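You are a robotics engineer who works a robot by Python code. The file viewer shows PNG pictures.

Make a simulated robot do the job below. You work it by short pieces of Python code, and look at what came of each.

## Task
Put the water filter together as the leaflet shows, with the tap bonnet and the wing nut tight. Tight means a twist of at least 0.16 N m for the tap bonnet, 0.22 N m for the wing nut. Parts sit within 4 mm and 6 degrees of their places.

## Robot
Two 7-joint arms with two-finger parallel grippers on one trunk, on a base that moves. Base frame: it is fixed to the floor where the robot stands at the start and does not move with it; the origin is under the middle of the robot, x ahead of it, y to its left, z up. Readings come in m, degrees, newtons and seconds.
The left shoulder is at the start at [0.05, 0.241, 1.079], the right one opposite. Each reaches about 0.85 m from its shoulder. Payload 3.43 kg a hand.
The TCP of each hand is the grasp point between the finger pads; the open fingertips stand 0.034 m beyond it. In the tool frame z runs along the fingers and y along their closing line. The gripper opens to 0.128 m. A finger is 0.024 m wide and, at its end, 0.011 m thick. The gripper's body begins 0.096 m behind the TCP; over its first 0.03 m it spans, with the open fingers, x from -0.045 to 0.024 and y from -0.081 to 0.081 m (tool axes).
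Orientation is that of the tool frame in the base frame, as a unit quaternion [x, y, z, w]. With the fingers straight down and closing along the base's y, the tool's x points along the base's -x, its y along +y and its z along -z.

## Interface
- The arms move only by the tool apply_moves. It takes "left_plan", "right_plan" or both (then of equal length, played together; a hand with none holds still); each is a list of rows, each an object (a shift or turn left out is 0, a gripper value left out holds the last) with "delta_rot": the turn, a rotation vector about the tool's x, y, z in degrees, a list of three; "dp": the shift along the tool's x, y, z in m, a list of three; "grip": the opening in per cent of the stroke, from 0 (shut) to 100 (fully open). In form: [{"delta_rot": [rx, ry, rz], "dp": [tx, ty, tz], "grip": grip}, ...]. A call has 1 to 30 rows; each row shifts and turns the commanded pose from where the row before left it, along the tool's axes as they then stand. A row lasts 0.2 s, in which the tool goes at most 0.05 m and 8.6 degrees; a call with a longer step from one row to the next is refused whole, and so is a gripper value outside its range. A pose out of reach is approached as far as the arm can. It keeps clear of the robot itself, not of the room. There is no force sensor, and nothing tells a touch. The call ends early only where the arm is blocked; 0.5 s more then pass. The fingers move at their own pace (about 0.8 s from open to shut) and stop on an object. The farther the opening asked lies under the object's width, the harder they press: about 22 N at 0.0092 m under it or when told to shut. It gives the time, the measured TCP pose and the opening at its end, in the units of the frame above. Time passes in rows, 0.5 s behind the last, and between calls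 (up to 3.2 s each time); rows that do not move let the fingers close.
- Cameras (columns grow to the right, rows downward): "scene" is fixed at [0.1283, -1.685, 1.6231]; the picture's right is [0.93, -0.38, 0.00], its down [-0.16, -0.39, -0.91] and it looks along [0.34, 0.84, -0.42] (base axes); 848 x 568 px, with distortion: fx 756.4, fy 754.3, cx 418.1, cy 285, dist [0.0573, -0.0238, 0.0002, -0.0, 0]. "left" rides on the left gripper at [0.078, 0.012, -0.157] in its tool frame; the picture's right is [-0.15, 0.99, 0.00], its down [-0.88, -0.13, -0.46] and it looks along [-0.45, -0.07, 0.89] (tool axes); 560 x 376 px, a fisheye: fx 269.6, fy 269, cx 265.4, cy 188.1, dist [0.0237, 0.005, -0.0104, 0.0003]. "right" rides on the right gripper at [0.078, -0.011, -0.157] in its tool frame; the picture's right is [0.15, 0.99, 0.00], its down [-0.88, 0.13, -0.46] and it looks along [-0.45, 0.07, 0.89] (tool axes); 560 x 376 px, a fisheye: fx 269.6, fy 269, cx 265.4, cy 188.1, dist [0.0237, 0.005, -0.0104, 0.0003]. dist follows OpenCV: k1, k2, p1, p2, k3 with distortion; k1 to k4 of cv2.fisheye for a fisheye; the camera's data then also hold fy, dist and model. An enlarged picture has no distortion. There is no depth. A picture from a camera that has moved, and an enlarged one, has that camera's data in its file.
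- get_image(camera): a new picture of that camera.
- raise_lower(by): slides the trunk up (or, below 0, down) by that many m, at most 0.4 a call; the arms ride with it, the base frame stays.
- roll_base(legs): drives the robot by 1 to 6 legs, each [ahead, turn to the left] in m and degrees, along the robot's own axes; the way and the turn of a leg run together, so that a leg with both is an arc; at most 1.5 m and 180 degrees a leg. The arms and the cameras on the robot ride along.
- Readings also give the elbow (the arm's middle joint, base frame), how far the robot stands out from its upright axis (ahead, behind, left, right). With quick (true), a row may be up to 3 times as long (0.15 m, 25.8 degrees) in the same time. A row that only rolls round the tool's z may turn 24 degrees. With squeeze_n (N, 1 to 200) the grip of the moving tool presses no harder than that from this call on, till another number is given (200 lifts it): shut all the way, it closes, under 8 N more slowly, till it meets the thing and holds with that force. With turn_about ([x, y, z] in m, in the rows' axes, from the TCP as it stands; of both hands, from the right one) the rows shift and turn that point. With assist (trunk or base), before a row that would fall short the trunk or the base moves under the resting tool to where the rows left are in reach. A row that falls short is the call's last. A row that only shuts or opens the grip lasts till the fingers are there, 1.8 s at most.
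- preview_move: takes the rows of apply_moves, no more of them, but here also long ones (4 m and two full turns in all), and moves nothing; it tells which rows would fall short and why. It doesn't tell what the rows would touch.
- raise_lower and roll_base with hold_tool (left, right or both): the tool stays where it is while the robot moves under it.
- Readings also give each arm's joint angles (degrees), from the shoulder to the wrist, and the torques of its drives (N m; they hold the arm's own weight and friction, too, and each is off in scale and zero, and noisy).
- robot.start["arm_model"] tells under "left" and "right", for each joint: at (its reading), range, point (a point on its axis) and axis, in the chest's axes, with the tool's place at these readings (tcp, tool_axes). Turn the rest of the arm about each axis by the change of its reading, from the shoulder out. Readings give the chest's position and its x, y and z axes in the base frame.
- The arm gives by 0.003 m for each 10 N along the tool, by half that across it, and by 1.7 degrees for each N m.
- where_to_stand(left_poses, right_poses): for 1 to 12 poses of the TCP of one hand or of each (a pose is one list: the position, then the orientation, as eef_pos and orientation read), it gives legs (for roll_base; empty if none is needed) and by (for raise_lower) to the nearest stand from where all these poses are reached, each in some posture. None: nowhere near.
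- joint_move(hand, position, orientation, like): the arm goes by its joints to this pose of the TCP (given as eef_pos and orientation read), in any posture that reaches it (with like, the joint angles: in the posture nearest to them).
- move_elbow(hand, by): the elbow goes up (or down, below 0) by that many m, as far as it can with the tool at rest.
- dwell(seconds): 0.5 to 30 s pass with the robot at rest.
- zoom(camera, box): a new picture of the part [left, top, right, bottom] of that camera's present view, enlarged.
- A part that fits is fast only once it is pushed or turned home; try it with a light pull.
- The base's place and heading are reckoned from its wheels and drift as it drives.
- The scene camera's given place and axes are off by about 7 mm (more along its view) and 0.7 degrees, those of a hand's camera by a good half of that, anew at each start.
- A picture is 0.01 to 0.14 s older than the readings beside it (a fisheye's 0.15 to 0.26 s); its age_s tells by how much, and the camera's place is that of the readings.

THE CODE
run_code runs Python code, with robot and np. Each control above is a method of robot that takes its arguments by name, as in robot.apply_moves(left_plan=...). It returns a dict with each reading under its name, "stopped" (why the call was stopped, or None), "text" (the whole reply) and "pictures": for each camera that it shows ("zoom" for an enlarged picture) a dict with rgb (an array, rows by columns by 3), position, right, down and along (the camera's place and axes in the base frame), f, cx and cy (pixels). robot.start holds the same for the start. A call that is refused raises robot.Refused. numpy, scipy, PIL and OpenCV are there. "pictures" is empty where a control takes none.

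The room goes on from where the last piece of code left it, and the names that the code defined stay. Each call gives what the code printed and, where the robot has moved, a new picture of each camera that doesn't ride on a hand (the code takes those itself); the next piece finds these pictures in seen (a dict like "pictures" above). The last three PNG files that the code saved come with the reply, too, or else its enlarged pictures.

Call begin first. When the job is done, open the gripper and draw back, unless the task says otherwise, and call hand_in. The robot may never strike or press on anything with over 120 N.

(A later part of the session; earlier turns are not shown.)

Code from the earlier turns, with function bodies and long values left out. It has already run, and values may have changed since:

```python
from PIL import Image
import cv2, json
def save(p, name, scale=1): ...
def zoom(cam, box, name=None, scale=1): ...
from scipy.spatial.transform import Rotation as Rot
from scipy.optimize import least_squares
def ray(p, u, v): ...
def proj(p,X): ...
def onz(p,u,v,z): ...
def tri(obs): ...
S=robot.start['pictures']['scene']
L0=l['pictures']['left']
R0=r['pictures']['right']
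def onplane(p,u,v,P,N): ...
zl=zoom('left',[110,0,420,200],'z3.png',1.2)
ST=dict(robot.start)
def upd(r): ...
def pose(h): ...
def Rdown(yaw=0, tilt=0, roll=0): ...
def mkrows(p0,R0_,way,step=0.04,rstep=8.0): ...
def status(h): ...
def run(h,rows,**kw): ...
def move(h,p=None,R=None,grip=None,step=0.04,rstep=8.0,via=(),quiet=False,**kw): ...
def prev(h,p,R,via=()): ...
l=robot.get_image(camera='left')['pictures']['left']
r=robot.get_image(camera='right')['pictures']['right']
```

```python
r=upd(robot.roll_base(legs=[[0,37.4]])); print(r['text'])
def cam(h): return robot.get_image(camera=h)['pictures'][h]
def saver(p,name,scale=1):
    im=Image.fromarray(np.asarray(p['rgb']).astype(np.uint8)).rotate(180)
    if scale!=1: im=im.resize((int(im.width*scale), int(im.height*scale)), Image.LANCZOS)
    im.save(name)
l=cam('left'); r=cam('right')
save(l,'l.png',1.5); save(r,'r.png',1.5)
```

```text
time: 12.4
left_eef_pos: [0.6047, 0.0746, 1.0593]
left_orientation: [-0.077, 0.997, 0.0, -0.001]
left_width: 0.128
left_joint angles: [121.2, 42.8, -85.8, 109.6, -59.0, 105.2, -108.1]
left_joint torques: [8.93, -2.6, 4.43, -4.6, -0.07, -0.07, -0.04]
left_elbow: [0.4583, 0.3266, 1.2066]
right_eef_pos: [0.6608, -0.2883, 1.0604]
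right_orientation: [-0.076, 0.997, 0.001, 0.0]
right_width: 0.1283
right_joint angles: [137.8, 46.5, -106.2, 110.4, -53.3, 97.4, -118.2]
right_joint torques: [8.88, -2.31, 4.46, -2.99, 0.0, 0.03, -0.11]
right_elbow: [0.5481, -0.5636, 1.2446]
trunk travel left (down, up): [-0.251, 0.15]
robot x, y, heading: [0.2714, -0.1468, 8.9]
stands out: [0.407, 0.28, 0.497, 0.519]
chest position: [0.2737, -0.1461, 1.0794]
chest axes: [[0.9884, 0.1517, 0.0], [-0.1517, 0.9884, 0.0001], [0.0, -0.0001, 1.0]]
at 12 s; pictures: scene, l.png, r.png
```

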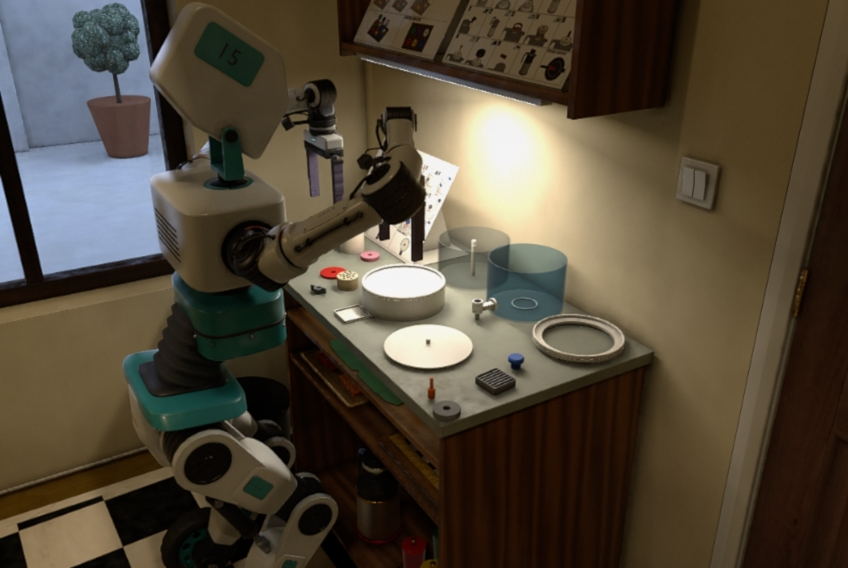

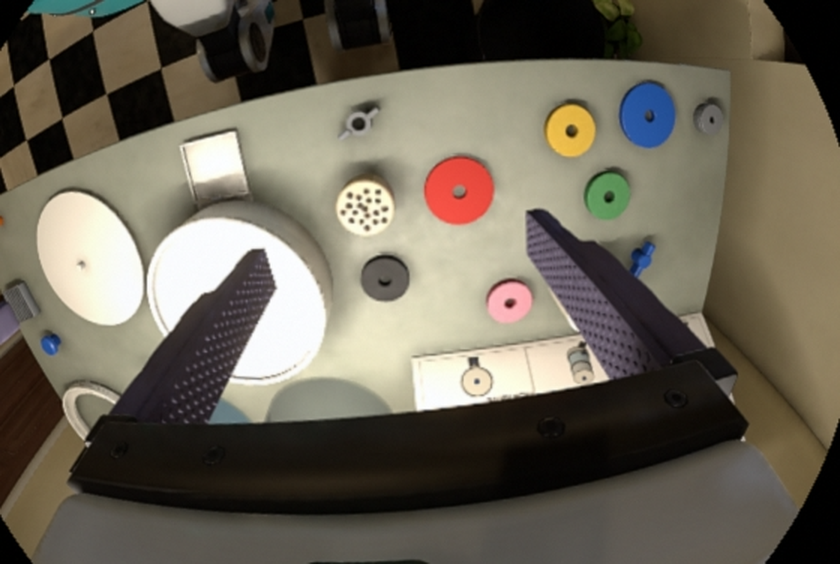

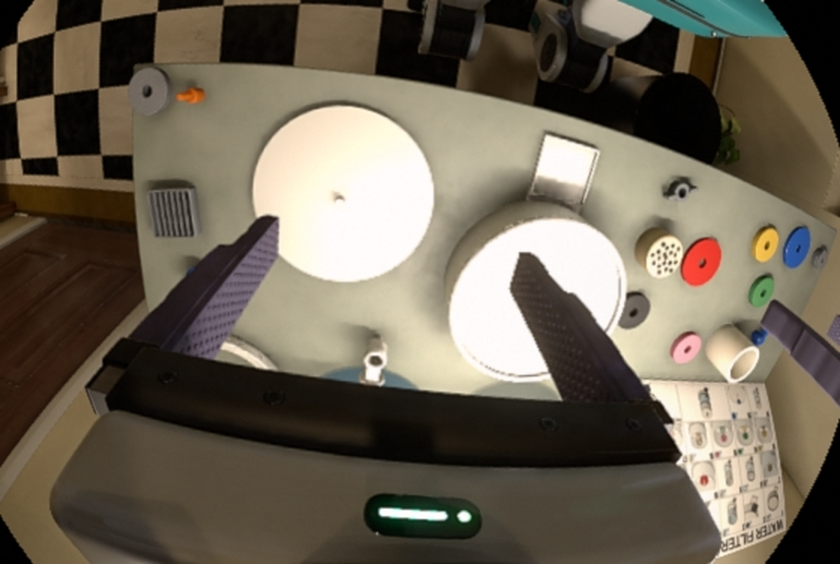

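```python
print(onz(S,413,264,0.8), onz(S,345,224,0.8))
H=8.6
print(prev('left',[0.62,0.22,1.0],Rdown(H,40)))
move('left',[0.62,0.22,1.0],Rdown(H,40))
l=cam('left'); saver(l,'l.png',1.5)
```

```text
[0.8453 0.1218 0.8   ] [0.7658 0.5067 0.8   ]
every row is in reach
  err mm [-0.4  2.  -0.7] rot [ 0.33 -0.23 -0.06]
left p [0.6196 0.222  0.9993] z [ 0.639  0.1   -0.763] yaw 8.54 w 0.128 q [112.6, 86.9, -85.5, 143.1, -101.1, 82.9, -123.5] elb [0.2714, 0.4098, 1.0952] chest z 1.0794
at 14 s; pictures: scene, l.png
```

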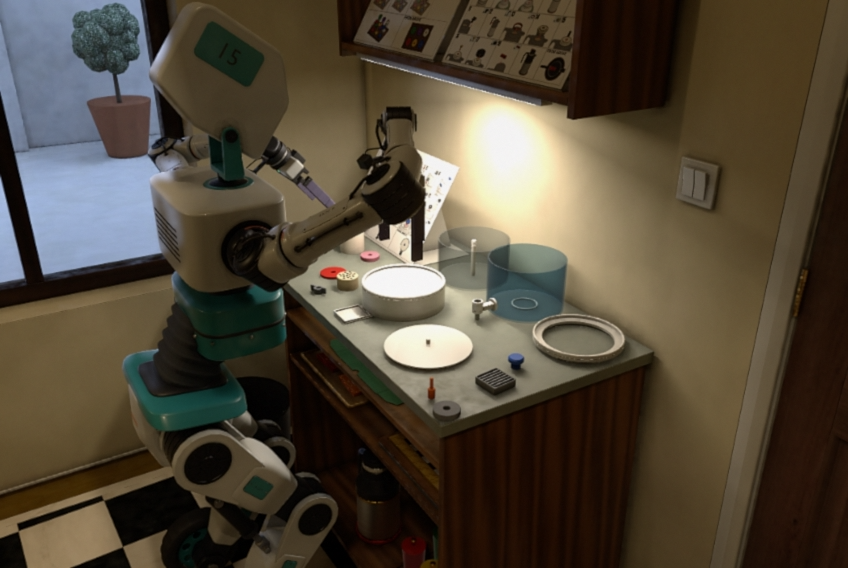

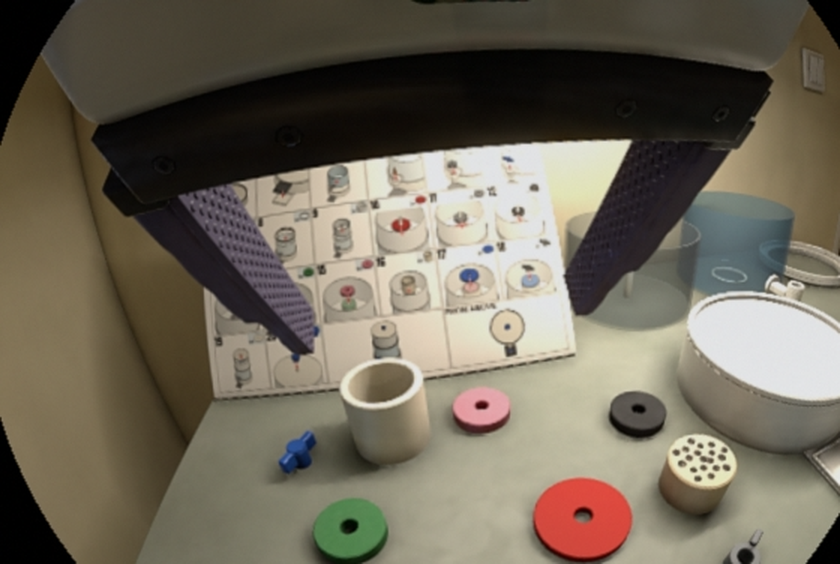

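```python
move('left',[0.72,0.26,1.03],Rdown(H,48))
l=cam('left'); 
def zat(h,X,half,name=None,rot=True,scale=1,p=None):
    p=p or cam(h); u,v=proj(p,X)[0]
    W,Hh=(848,568) if h=='scene' else (560,376)
    hw=half*W/Hh
    u=np.clip(u,hw,W-hw); v=np.clip(v,half,Hh-half)
    z=zoom(h,[round(u-hw),round(v-half),round(u+hw),round(v+half)])
    if name: (saver if rot and h!='scene' else save)(z,name,scale)
    return z
saver(l,'l.png',1.5)
z=zat('left',[0.83,0.24,0.85],45,'z1.png',p=l,scale=1.3); print(z['rgb'].shape)
z=zat('left',[0.92,0.27,1.0],55,'z2.png',p=l,scale=1.3)
```

```text
err mm [ 0.5 -1.7  1. ] rot [-0.42  0.18 -0.37]
left p [0.7205 0.2583 1.031 ] z [ 0.733  0.102 -0.672] yaw 8.23 w 0.128 q [108.6, 79.0, -87.9, 126.0, -110.3, 71.9, -129.9] elb [0.3127, 0.4065, 1.1108] chest z 1.0851
(560, 560, 3)
at 15 s; pictures: scene, l.png, z1.png, z2.png
```

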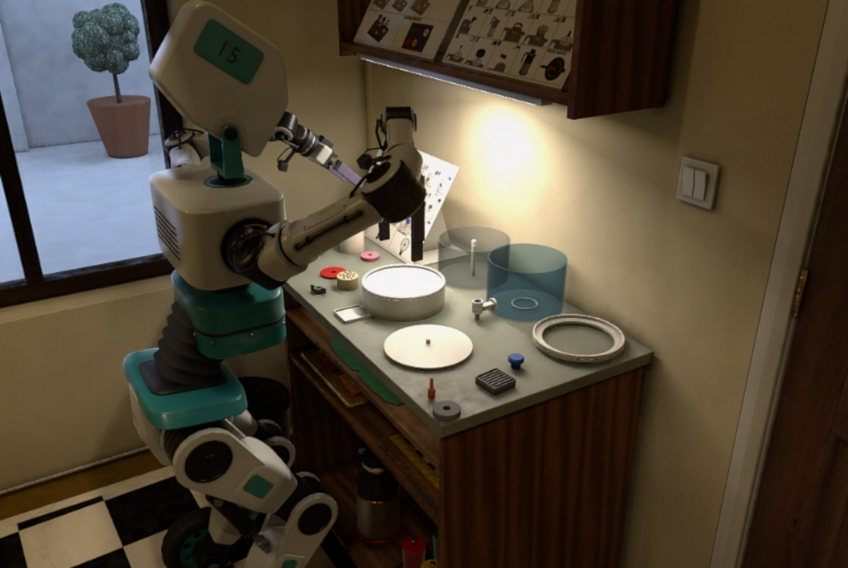

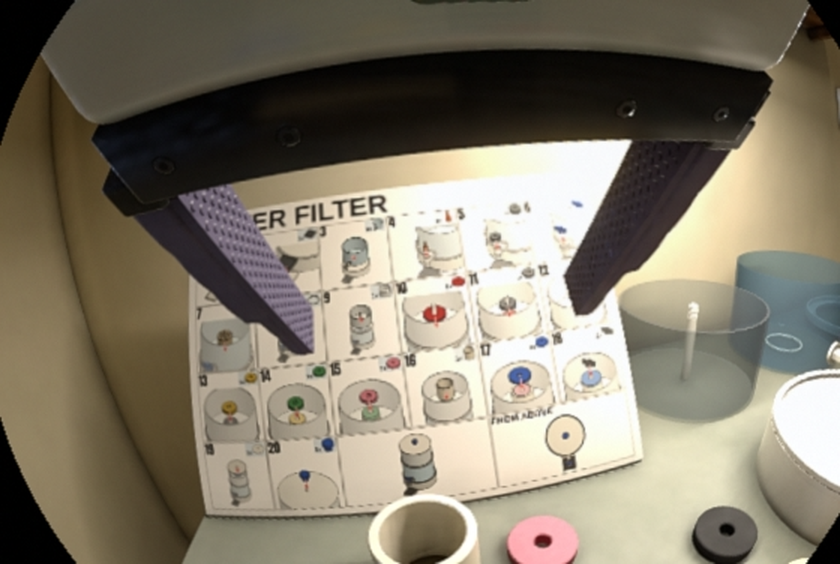

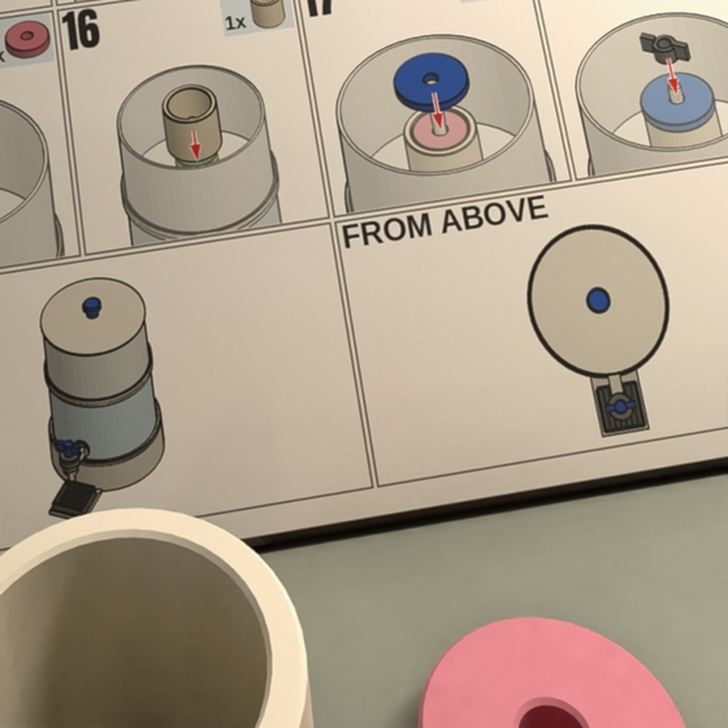

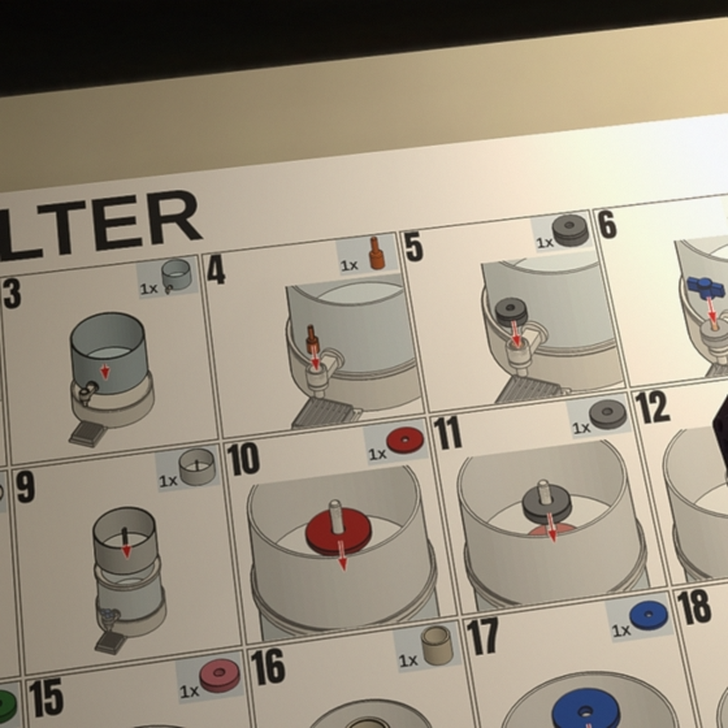

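```python
def zpx(h,u,v,half):
    if h=='scene': hw=half*848/568; W,Hh=848,568
    else: hw=half; W,Hh=560,376
    u=np.clip(u,hw,W-hw); v=np.clip(v,half,Hh-half)
    return zoom(h,[round(u-hw),round(v-half),round(u+hw),round(v+half)])
def zat(h,X,half,name=None,rot=True,scale=1,p=None):
    p=p or cam(h); u,v=proj(p,X)[0]
    z=zpx(h,u,v,half)
    if name: (saver if rot and h!='scene' else save)(z,name,scale)
    return z
def mosaic(ims,name,cols=2,rot=False):
    ims=[np.asarray(i['rgb'] if isinstance(i,dict) else i).astype(np.uint8) for i in ims]
    if rot: ims=[i[::-1,::-1] for i in ims]
    h=max(i.shape[0] for i in ims); w=max(i.shape[1] for i in ims); rows=(len(ims)+cols-1)//cols
    M=np.zeros((rows*h,cols*w,3),np.uint8)
    for k,i in enumerate(ims): M[(k//cols)*h:(k//cols)*h+i.shape[0],(k%cols)*w:(k%cols)*w+i.shape[1]]=i
    Image.fromarray(M).save(name)
f=lambda u,v,h: zpx('left',560-u/1.5,376-v/1.5,h)
mosaic([f(567,450,22),f(447,385,26),f(418,462,26),f(590,365,24)],'z1.png',rot=True)
move('left',[0.72,0.33,1.05],Rdown(H,45),grip=100)
l=cam('left'); saver(l,'l.png',1.5)
```

```text
err mm [-2.3  1.8 -1.1] rot [ 0.12 -0.15  0.13]
left p [0.7177 0.3318 1.0489] z [ 0.701  0.109 -0.705] yaw 8.73 w 0.128 q [109.2, 83.0, -84.7, 115.1, -102.0, 72.9, -146.2] elb [0.2937, 0.4065, 1.1057] chest z 1.0851
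at 16 s; pictures: scene, z1.png, l.png
```

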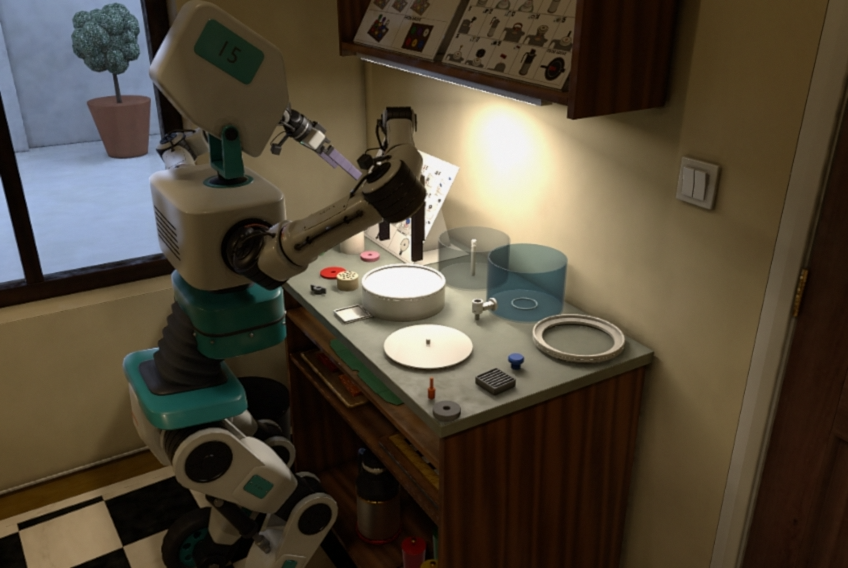

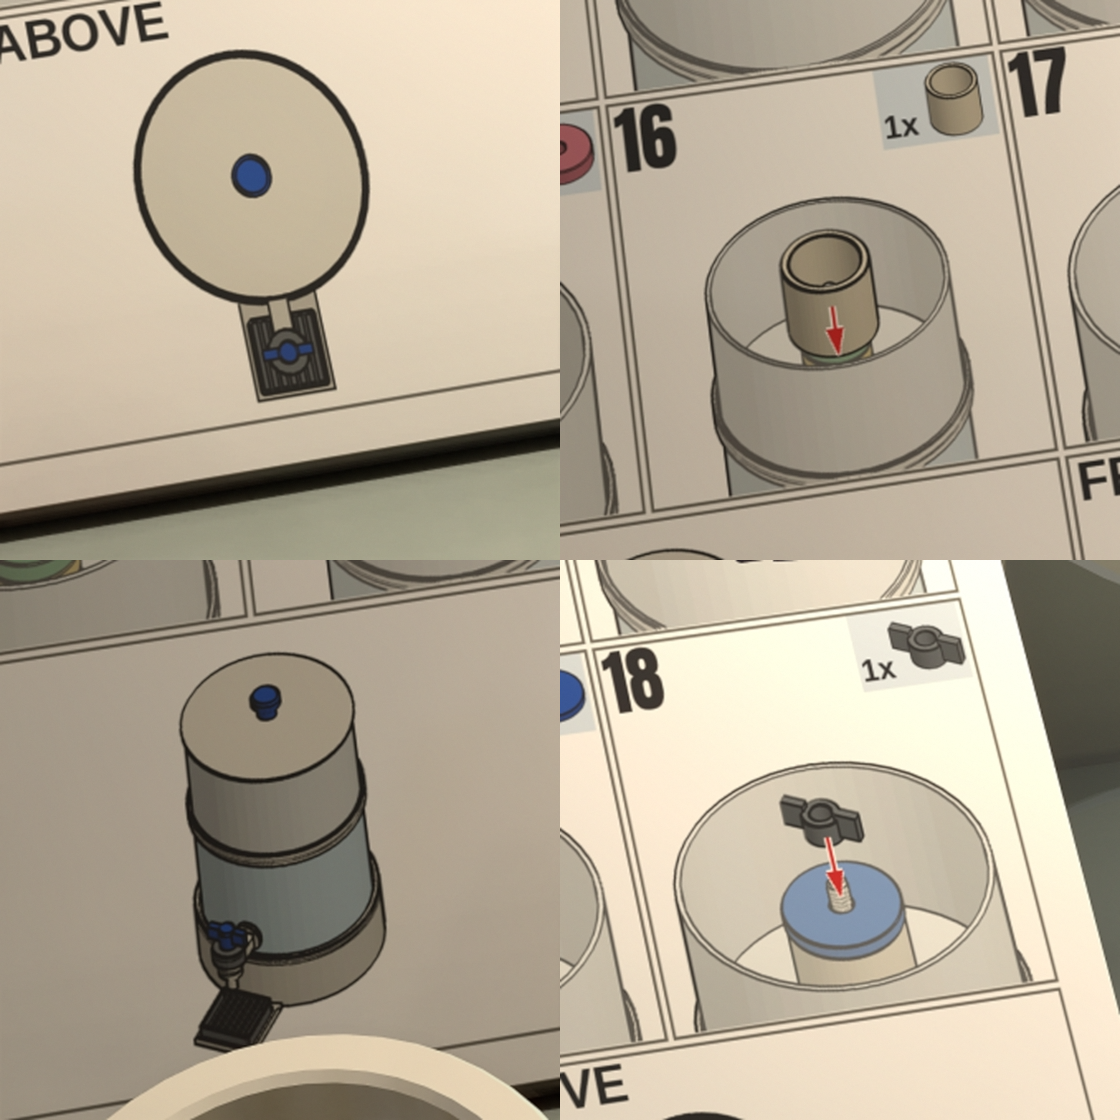

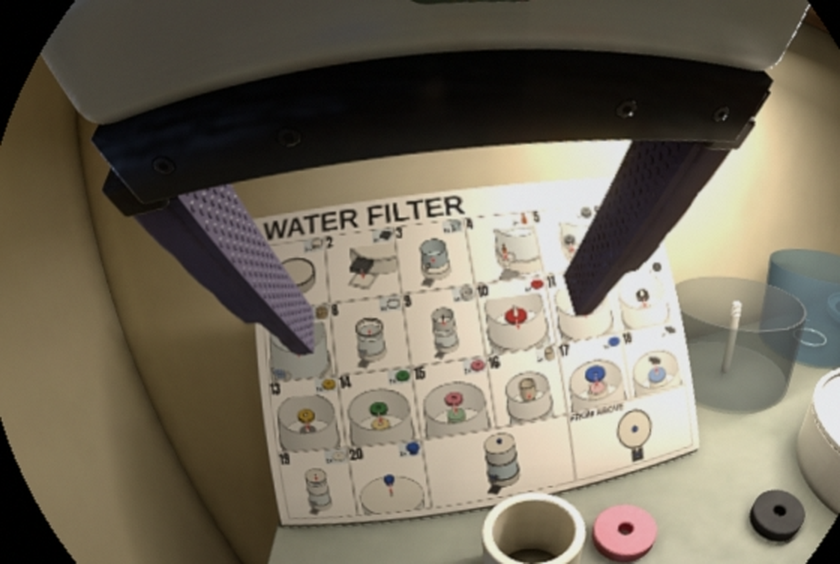

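```python
mosaic([f(370,262,26),f(372,330,28),f(385,480,30),f(320,482,28)],'z1.png',rot=True)
mosaic([f(435,260,26),f(515,250,28),f(640,295,28),f(345,410,50)],'z2.png',rot=True)
```

```text
at 16 s; pictures: z1.png, z2.png
```

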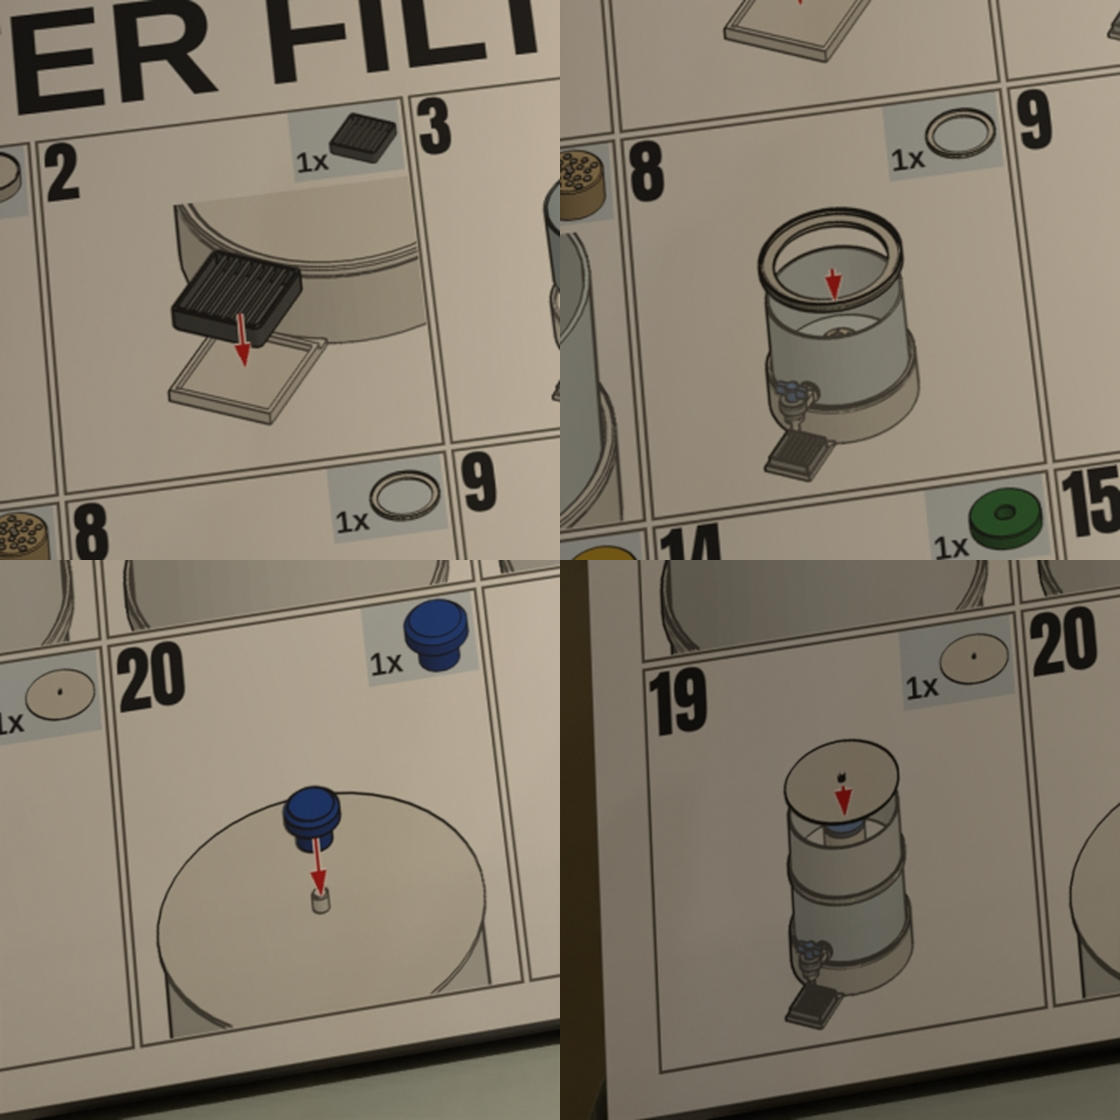

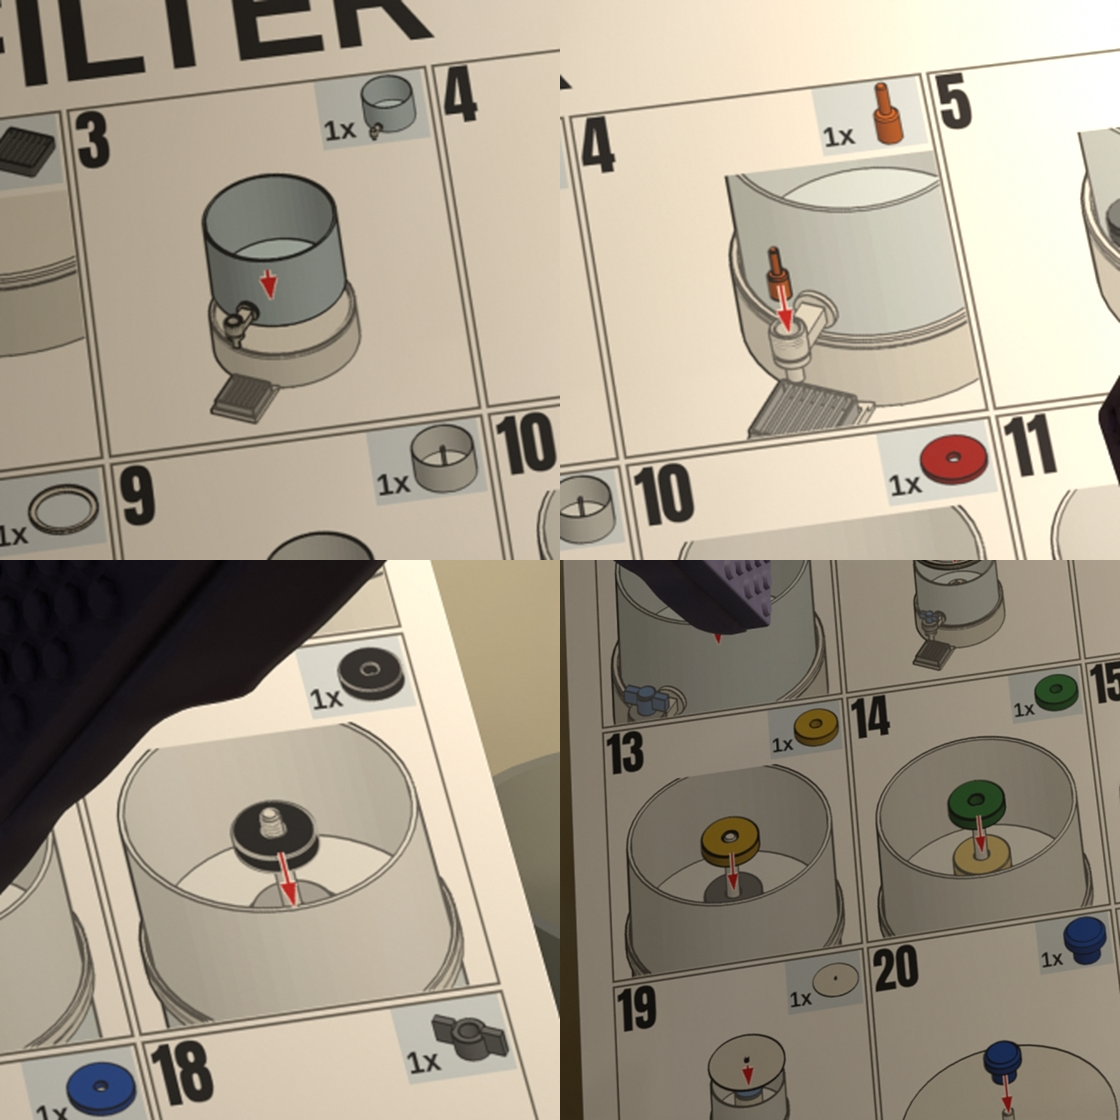

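```python
_cam=cam; _zoom=zoom
def tag(p,h):
    if h!='scene':
        p['hand']=h; p['tp'],p['tR']=pose(h)
    else: p['hand']='scene'
    return p
def cam(h): return tag(robot.get_image(camera=h)['pictures'][h],h)
def zoom(c, box, name=None, scale=1):
    z=tag(robot.zoom(camera=c, box=[int(b) for b in box])['pictures']['zoom'],c)
    if name: save(z,name,scale)
    return z
D0=dict(red=(0.62,0.14,0.808,0.036),yellow=(0.552,0.25,0.812,0.024),green=(0.614,0.30,0.812,0.024),pink=(0.7476,0.205,0.812,0.024),blue=(0.518,0.338,0.81,0.034))
CAL=[]
def collect(h,D):
    upd(robot.dwell(seconds=0.6))
    p=cam(h); out={}
    for n,(x,y,z,r) in D.items():
        X=np.array([x,y,z]); u,v=proj(p,X)[0]
        d=np.linalg.norm(X-p['position']); half=max(30,(r+0.014)/d*290)
        if half<u<560-half and half<v<290: out[n]=zpx(h,u,v,half)
    CAL.append(dict(h=h,raw=p,z=out)); return p,out
ims=[]
for P,R in [([0.62,0.24,1.0],Rdown(H)),([0.66,0.20,0.94],Rdown(H-45)),([0.62,0.27,0.96],Rdown(H+50)),([0.58,0.25,1.05],Rdown(H+100)),([0.56,0.24,0.95],Rdown(H+170)),([0.60,0.16,0.97],Rdown(H+90,15))]:
    t=prev('left',P,R); print(t)
    if 'every row' not in t: continue
    move('left',P,R,rstep=8)
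    p,o=collect('left',D0); ims.append(p); print(list(o))
mosaic(ims,'m.png',cols=2)
mosaic(list(CAL[0]['z'].values()),'m2.png',cols=3)
```

```text
every row is in reach
  err mm [ 3.  -0.4 -0.1] rot [-0.13  0.22  0.35]
left p [0.623  0.2396 0.9999] z [-0.004 -0.002 -1.   ] yaw 8.95 w 0.128 q [111.2, 65.3, -87.6, 107.1, -74.4, 107.8, -135.3] elb [0.3802, 0.3874, 1.1408] chest z 1.0855
['red', 'yellow', 'green', 'pink', 'blue']
left hand would fall short: row 1 (row 1: joint 7 at its end (1 is at the shoulder); short by 0.005 m and 3.0 degrees; another posture of the arm reaches the last pose; with assist the robot looks for a place from which the rows are in reach)
every row is in reach
  err mm [-0.9  1.6 -1.1] rot [0.   0.   0.22]
left p [0.6191 0.2716 0.9589] z [ 0.  0. -1.] yaw 58.82 w 0.128 q [107.5, 70.5, -89.2, 107.9, -78.8, 104.5, -91.2] elb [0.3557, 0.3993, 1.1171] chest z 1.0797
['red', 'yellow', 'green', 'pink', 'blue']
every row is in reach
  err mm [ 0.7 -1.2  1.8] rot [ 0.25 -0.04  0.46]
left p [0.5807 0.2488 1.0518] z [ 0.001  0.004 -1.   ] yaw 109.06 w 0.128 q [123.8, 68.0, -89.8, 108.1, -66.8, 115.4, -34.4] elb [0.354, 0.395, 1.156] chest z 1.0767
['yellow', 'green', 'pink', 'blue']
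every row is in reach
  err mm [-1.2 -1.   0. ] rot [-0.11  0.23  0.25]
left p [0.5588 0.239  0.95  ] z [-0.004 -0.002 -1.   ] yaw 178.85 w 0.128 q [117.8, 77.1, -98.3, 123.0, -74.2, 102.5, 37.2] elb [0.322, 0.4064, 1.1151] chest z 1.0764
['red', 'yellow', 'green', 'blue']
every row is in reach
  err mm [ 0.   0.9 -0.9] rot [ 0.1  -0.25  0.2 ]
left p [0.6    0.1609 0.9691] z [-0.035  0.257 -0.966] yaw 98.80 w 0.128 q [120.0, 49.2, -101.4, 119.0, -73.5, 104.9, -22.9] elb [0.4375, 0.3468, 1.184] chest z 1.0787
['red', 'yellow', 'green', 'pink', 'blue']
at 29 s; pictures: scene, m.png, m2.png
```

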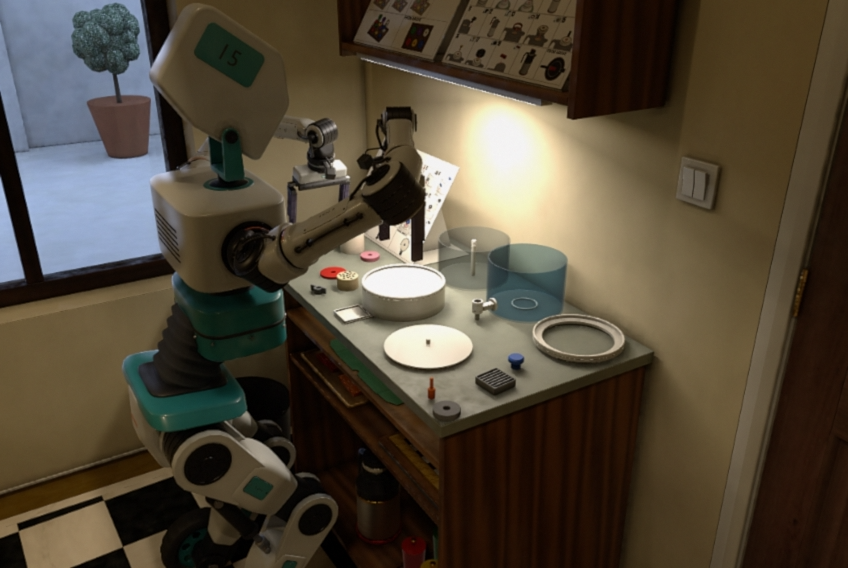

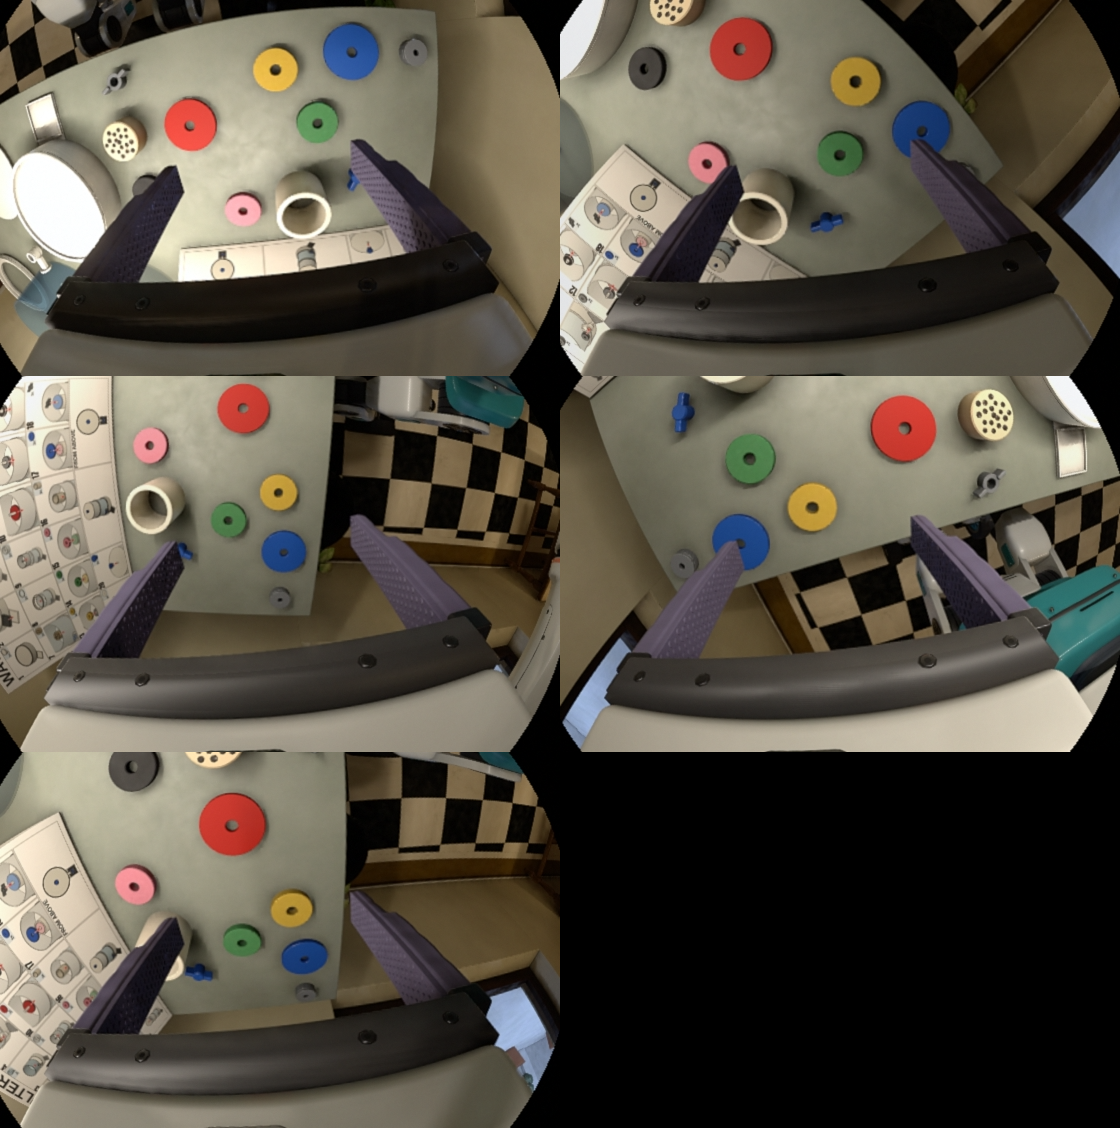

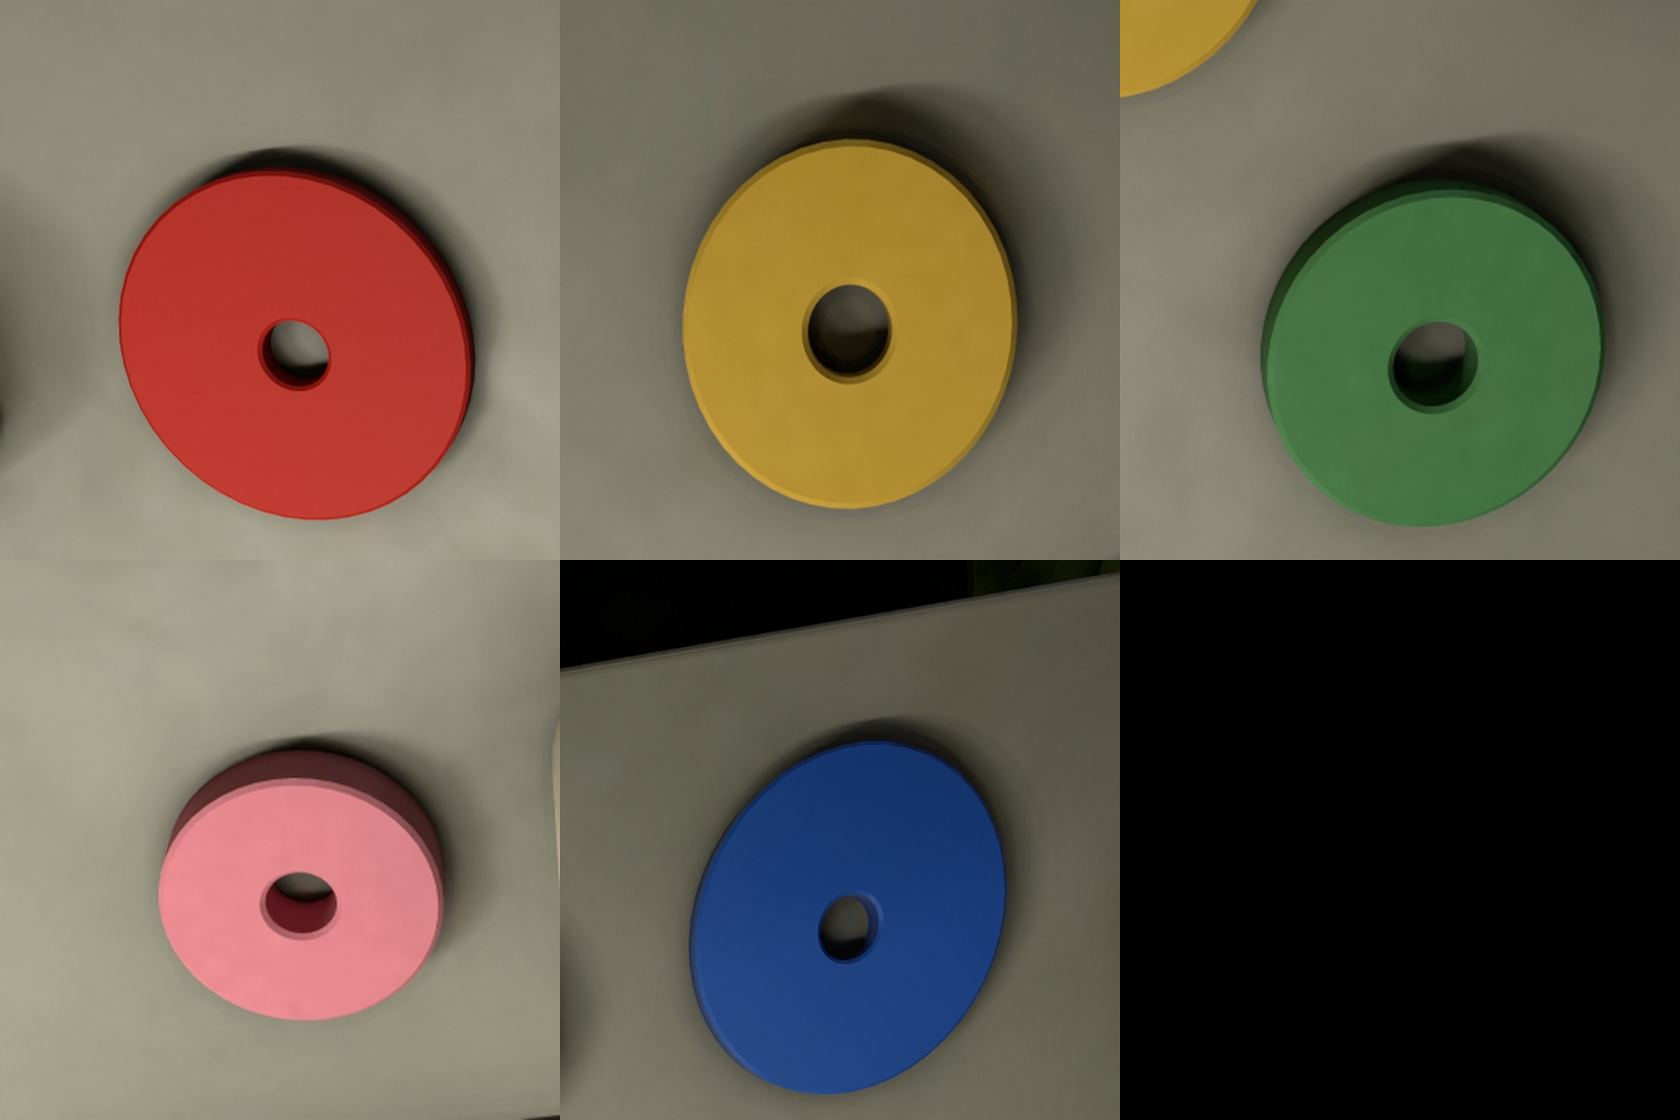

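```python
CORR={'left':np.zeros(6),'right':np.zeros(6),'scene':np.zeros(6)}  # t (tool axes, m), rotvec (tool axes, rad)
def corrected(p,c=None):
    h=p.get('hand','scene'); c=CORR[h] if c is None else c
    q=dict(p)
    Rt=p['tR'] if h!='scene' else Rot.identity()
    dR=Rot.from_rotvec(Rt.apply(c[3:]))
    q['position']=np.array(p['position'])+Rt.apply(c[:3])
    M=np.array([p['right'],p['down'],p['along']],float)
    U,_,Vt=np.linalg.svd(M); M=U@Vt
    M=dR.apply(M); q['right'],q['down'],q['along']=M
    return q
def rays(p,uv):
    uv=np.atleast_2d(uv).astype(float)
    if 'dist' in p: return np.array(p['position']), np.array([ray(p,u,v)[1] for u,v in uv])
    d=np.stack([(uv[:,0]-p['cx'])/p['f'],(uv[:,1]-p['cy'])/p.get('fy',p['f']),np.ones(len(uv))],1)@np.array([p['right'],p['down'],p['along']])
    return np.array(p['position']), d/np.linalg.norm(d,axis=1)[:,None]
def onzs(p,uv,z):
    o,d=rays(p,uv); return o+d*((z-o[2])/d[:,2])[:,None]
def topmask(z,name):
    im=cv2.GaussianBlur(np.asarray(z['rgb']).astype(np.uint8),(3,3),0); hsv=cv2.cvtColor(im,cv2.COLOR_RGB2HSV).astype(int)
    Hh,Sa,V=hsv[...,0],hsv[...,1],hsv[...,2]
    m={'red':((Hh<6)|(Hh>174))&(Sa>150),'yellow':(Hh>16)&(Hh<28)&(Sa>150),'green':(Hh>50)&(Hh<75)&(Sa>70),'pink':((Hh>168)|(Hh<4))&(Sa>60)&(Sa<150),'blue':(Hh>100)&(Hh<118)&(Sa>140)}[name]&(V>40)
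    if m.sum()<500: return None
    v0=np.median(V[m]); m=m&(V>0.68*v0)
    n,lab,st,_=cv2.connectedComponentsWithStats(m.astype(np.uint8)); k=1+np.argmax(st[1:,4])
    cs,_=cv2.findContours((lab==k).astype(np.uint8),cv2.RETR_EXTERNAL,cv2.CHAIN_APPROX_NONE)
    c=max(cs,key=len)[:,0,:].astype(float)
    c=c[(c[:,0]>1)&(c[:,0]<558)&(c[:,1]>1)&(c[:,1]<558)]
    return c[::8]
def circfit(P):
    A=np.c_[2*P[:,:2],np.ones(len(P))]; s=np.linalg.lstsq(A,(P[:,:2]**2).sum(1),rcond=None)[0]
    x0=[s[0],s[1],np.sqrt(s[2]+s[0]**2+s[1]**2)]
    f=lambda x:np.hypot(P[:,0]-x[0],P[:,1]-x[1])-x[2]
    s=least_squares(f,x0,loss='cauchy',f_scale=0.0002); return s.x,f(s.x)
names=list(D0)
def getobs(CAL):
    obs=[]
    for i,c in enumerate(CAL):
        for n,z in c['z'].items():
            if n not in names: continue
            e=topmask(z,n)
            if e is None: continue
            x,res=circfit(onzs(z,e,D0[n][2])); fr=(np.abs(res)<0.0005).mean()
            if fr>0.85: obs.append((i,n,z,e[np.abs(res)<0.0005]))
    return obs
def calib(obs,hands):
    def f(x):
        out=[]
        for i,n,z,e in obs:
            k=hands.index(z['hand']); d=x[6*len(hands)+4*names.index(n):][:4]
            P=onzs(corrected(z,x[6*k:6*k+6]),e,d[2]); out.append((np.hypot(P[:,0]-d[0],P[:,1]-d[1])-d[3])*1000)
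        return np.concatenate(out)
    x0=np.r_[np.zeros(6*len(hands)),np.array([D0[n] for n in names]).ravel()]
    s=least_squares(f,x0,x_scale=0.001); return s
obs=getobs(CAL); print(len(obs))
s=calib(obs,['left']); print(s.x[:3]*1000,np.degrees(s.x[3:6]),'rms',np.sqrt((s.fun**2).mean())); print(s.x[6:].reshape(-1,4))
for i,n,z,e in obs:
    d=s.x[6+4*names.index(n):][:4]; x,_=circfit(onzs(corrected(z,s.x[:6]),e,d[2])); print(i,n,((x-d[[0,1,3]])*1000).round(2))
```

```text
12
[-5.4295  1.1749 19.101 ] [0.1696 0.4125 0.3065] rms 0.27111279569638863
[[0.6299 0.1408 0.8013 0.0351]
 [0.5598 0.2518 0.801  0.0267]
 [0.6276 0.3075 0.7983 0.0269]
 [0.7568 0.2073 0.8062 0.0265]
 [0.5492 0.2402 1.1385 0.0021]]
0 red [ 0.3   0.18 -0.  ]
0 yellow [ 0.29  0.15 -0.12]
0 green [ 0.06  0.05 -0.01]
0 blue [-386.74 -168.66  421.21]
1 red [-0.25 -0.68  0.01]
1 yellow [-0.13 -0.07  0.04]
1 green [-0.09 -0.05  0.01]
2 yellow [-0.17 -0.16  0.01]
2 pink [ 0.2  -0.02  0.08]
3 red [-0.25  0.4  -0.09]
4 red [ 0.15 -0.04 -0.02]
4 pink [-0.21  0.09 -0.04]
at 29 s; pictures: none, as the robot has not moved
```

```python
D0=dict(red=(0.629,0.141,0.812,0.035),yellow=(0.56,0.252,0.815,0.0267),green=(0.627,0.307,0.815,0.0267),pink=(0.756,0.207,0.815,0.0267),blue=(0.528,0.343,0.812,0.035))
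ims=[]
for P,R in [([0.62,0.27,0.95],Rdown(H+90,-25)),([0.60,0.20,0.94],Rdown(H+60,0,25)),([0.66,0.22,0.95],Rdown(H+20,0,-25)),([0.60,0.24,0.94],Rdown(H,25)),([0.66,0.17,0.93],Rdown(H-25,-10)),([0.64,0.13,0.90],Rdown(H+10))]:
    t=prev('left',P,R)
    if 'every row' not in t: print(t); continue
    move('left',P,R,rstep=8)
    p,o=collect('left',D0); ims.append(p); print(list(o)); status('left')
mosaic(ims,'m.png',cols=2)
```

```text
err mm [ 1.2 -0.2  1. ] rot [ 0.12 -0.42 -0.03]
left p [0.6212 0.2698 0.951 ] z [ 0.07  -0.416 -0.907] yaw 98.57 w 0.128 q [109.3, 79.2, -96.7, 99.2, -61.2, 91.9, -67.2] elb [0.313, 0.4085, 1.1026] chest z 1.0787
['red', 'yellow', 'green', 'pink', 'blue']
left p [0.6211 0.2699 0.951 ] z [ 0.07  -0.416 -0.907] yaw 98.65 w 0.128 q [109.4, 79.2, -96.7, 99.3, -61.3, 91.9, -67.1] elb [0.315, 0.4085, 1.1017] chest z 1.0787
  err mm [-0.9 -0.2 -0.4] rot [0.02 0.43 0.05]
left p [0.5991 0.1998 0.9396] z [-0.4    0.154 -0.903] yaw 68.58 w 0.128 q [116.1, 47.4, -111.0, 100.6, -64.4, 109.8, -69.6] elb [0.4537, 0.3433, 1.1688] chest z 1.0774
['red', 'yellow', 'green', 'pink', 'blue']
left p [0.5992 0.1997 0.9397] z [-0.402  0.153 -0.903] yaw 68.63 w 0.128 q [116.1, 47.6, -110.9, 100.7, -64.4, 109.7, -69.6] elb [0.4547, 0.3444, 1.17] chest z 1.0774
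  err mm [0.  0.6 0.1] rot [-0.29 -0.33 -0.32]
left p [0.66   0.2206 0.9501] z [ 0.205 -0.377 -0.903] yaw 28.21 w 0.128 q [112.7, 75.4, -100.9, 106.7, -65.6, 79.0, -129.4] elb [0.3309, 0.4067, 1.1157] chest z 1.0804
['red', 'yellow', 'green', 'pink', 'blue']
left p [0.6596 0.2208 0.9499] z [ 0.205 -0.373 -0.905] yaw 28.31 w 0.128 q [112.7, 75.4, -101.0, 106.8, -65.7, 79.1, -129.1] elb [0.3309, 0.4067, 1.1157] chest z 1.0804
  err mm [ 0.7 -0.9  0.9] rot [ 0.13 -0.14 -0.11]
left p [0.6007 0.2391 0.9409] z [ 0.42   0.064 -0.905] yaw 8.49 w 0.128 q [116.0, 86.9, -98.6, 137.2, -95.6, 84.7, -129.6] elb [0.2747, 0.4107, 1.0937] chest z 1.0804
['red', 'yellow', 'green', 'pink']
left p [0.6008 0.2393 0.9408] z [ 0.416  0.061 -0.907] yaw 8.55 w 0.128 q [116.0, 86.8, -98.6, 137.0, -95.4, 84.8, -129.7] elb [0.273, 0.4103, 1.0943] chest z 1.0804
  err mm [-0.2 -0.1  0.4] rot [0.37 0.26 0.33]
left p [0.6598 0.1699 0.9304] z [-0.171  0.054 -0.984] yaw -16.07 w 0.128 q [111.5, 46.9, -103.5, 99.0, -71.0, 99.6, -154.2] elb [0.4602, 0.3422, 1.157] chest z 1.077
['red', 'green', 'pink']
left p [0.6599 0.1697 0.9305] z [-0.166  0.048 -0.985] yaw -16.27 w 0.128 q [111.5, 47.2, -103.4, 99.3, -71.1, 99.3, -154.2] elb [0.463, 0.3407, 1.1559] chest z 1.077
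  err mm [-1.8 -0.5 -0.8] rot [ 0.17 -0.32 -0.07]
left p [0.6382 0.1295 0.8992] z [ 0.006  0.003 -1.   ] yaw 18.53 w 0.128 q [112.2, 51.5, -105.6, 115.8, -77.3, 86.0, -108.3] elb [0.4398, 0.3534, 1.1515] chest z 1.0786
['red', 'yellow', 'green', 'pink', 'blue']
left p [0.6383 0.1297 0.8995] z [ 0.004  0.003 -1.   ] yaw 18.42 w 0.128 q [112.2, 51.6, -105.6, 115.6, -77.1, 86.0, -108.6] elb [0.4398, 0.3534, 1.1515] chest z 1.0786
at 43 s; pictures: scene, m.png
```

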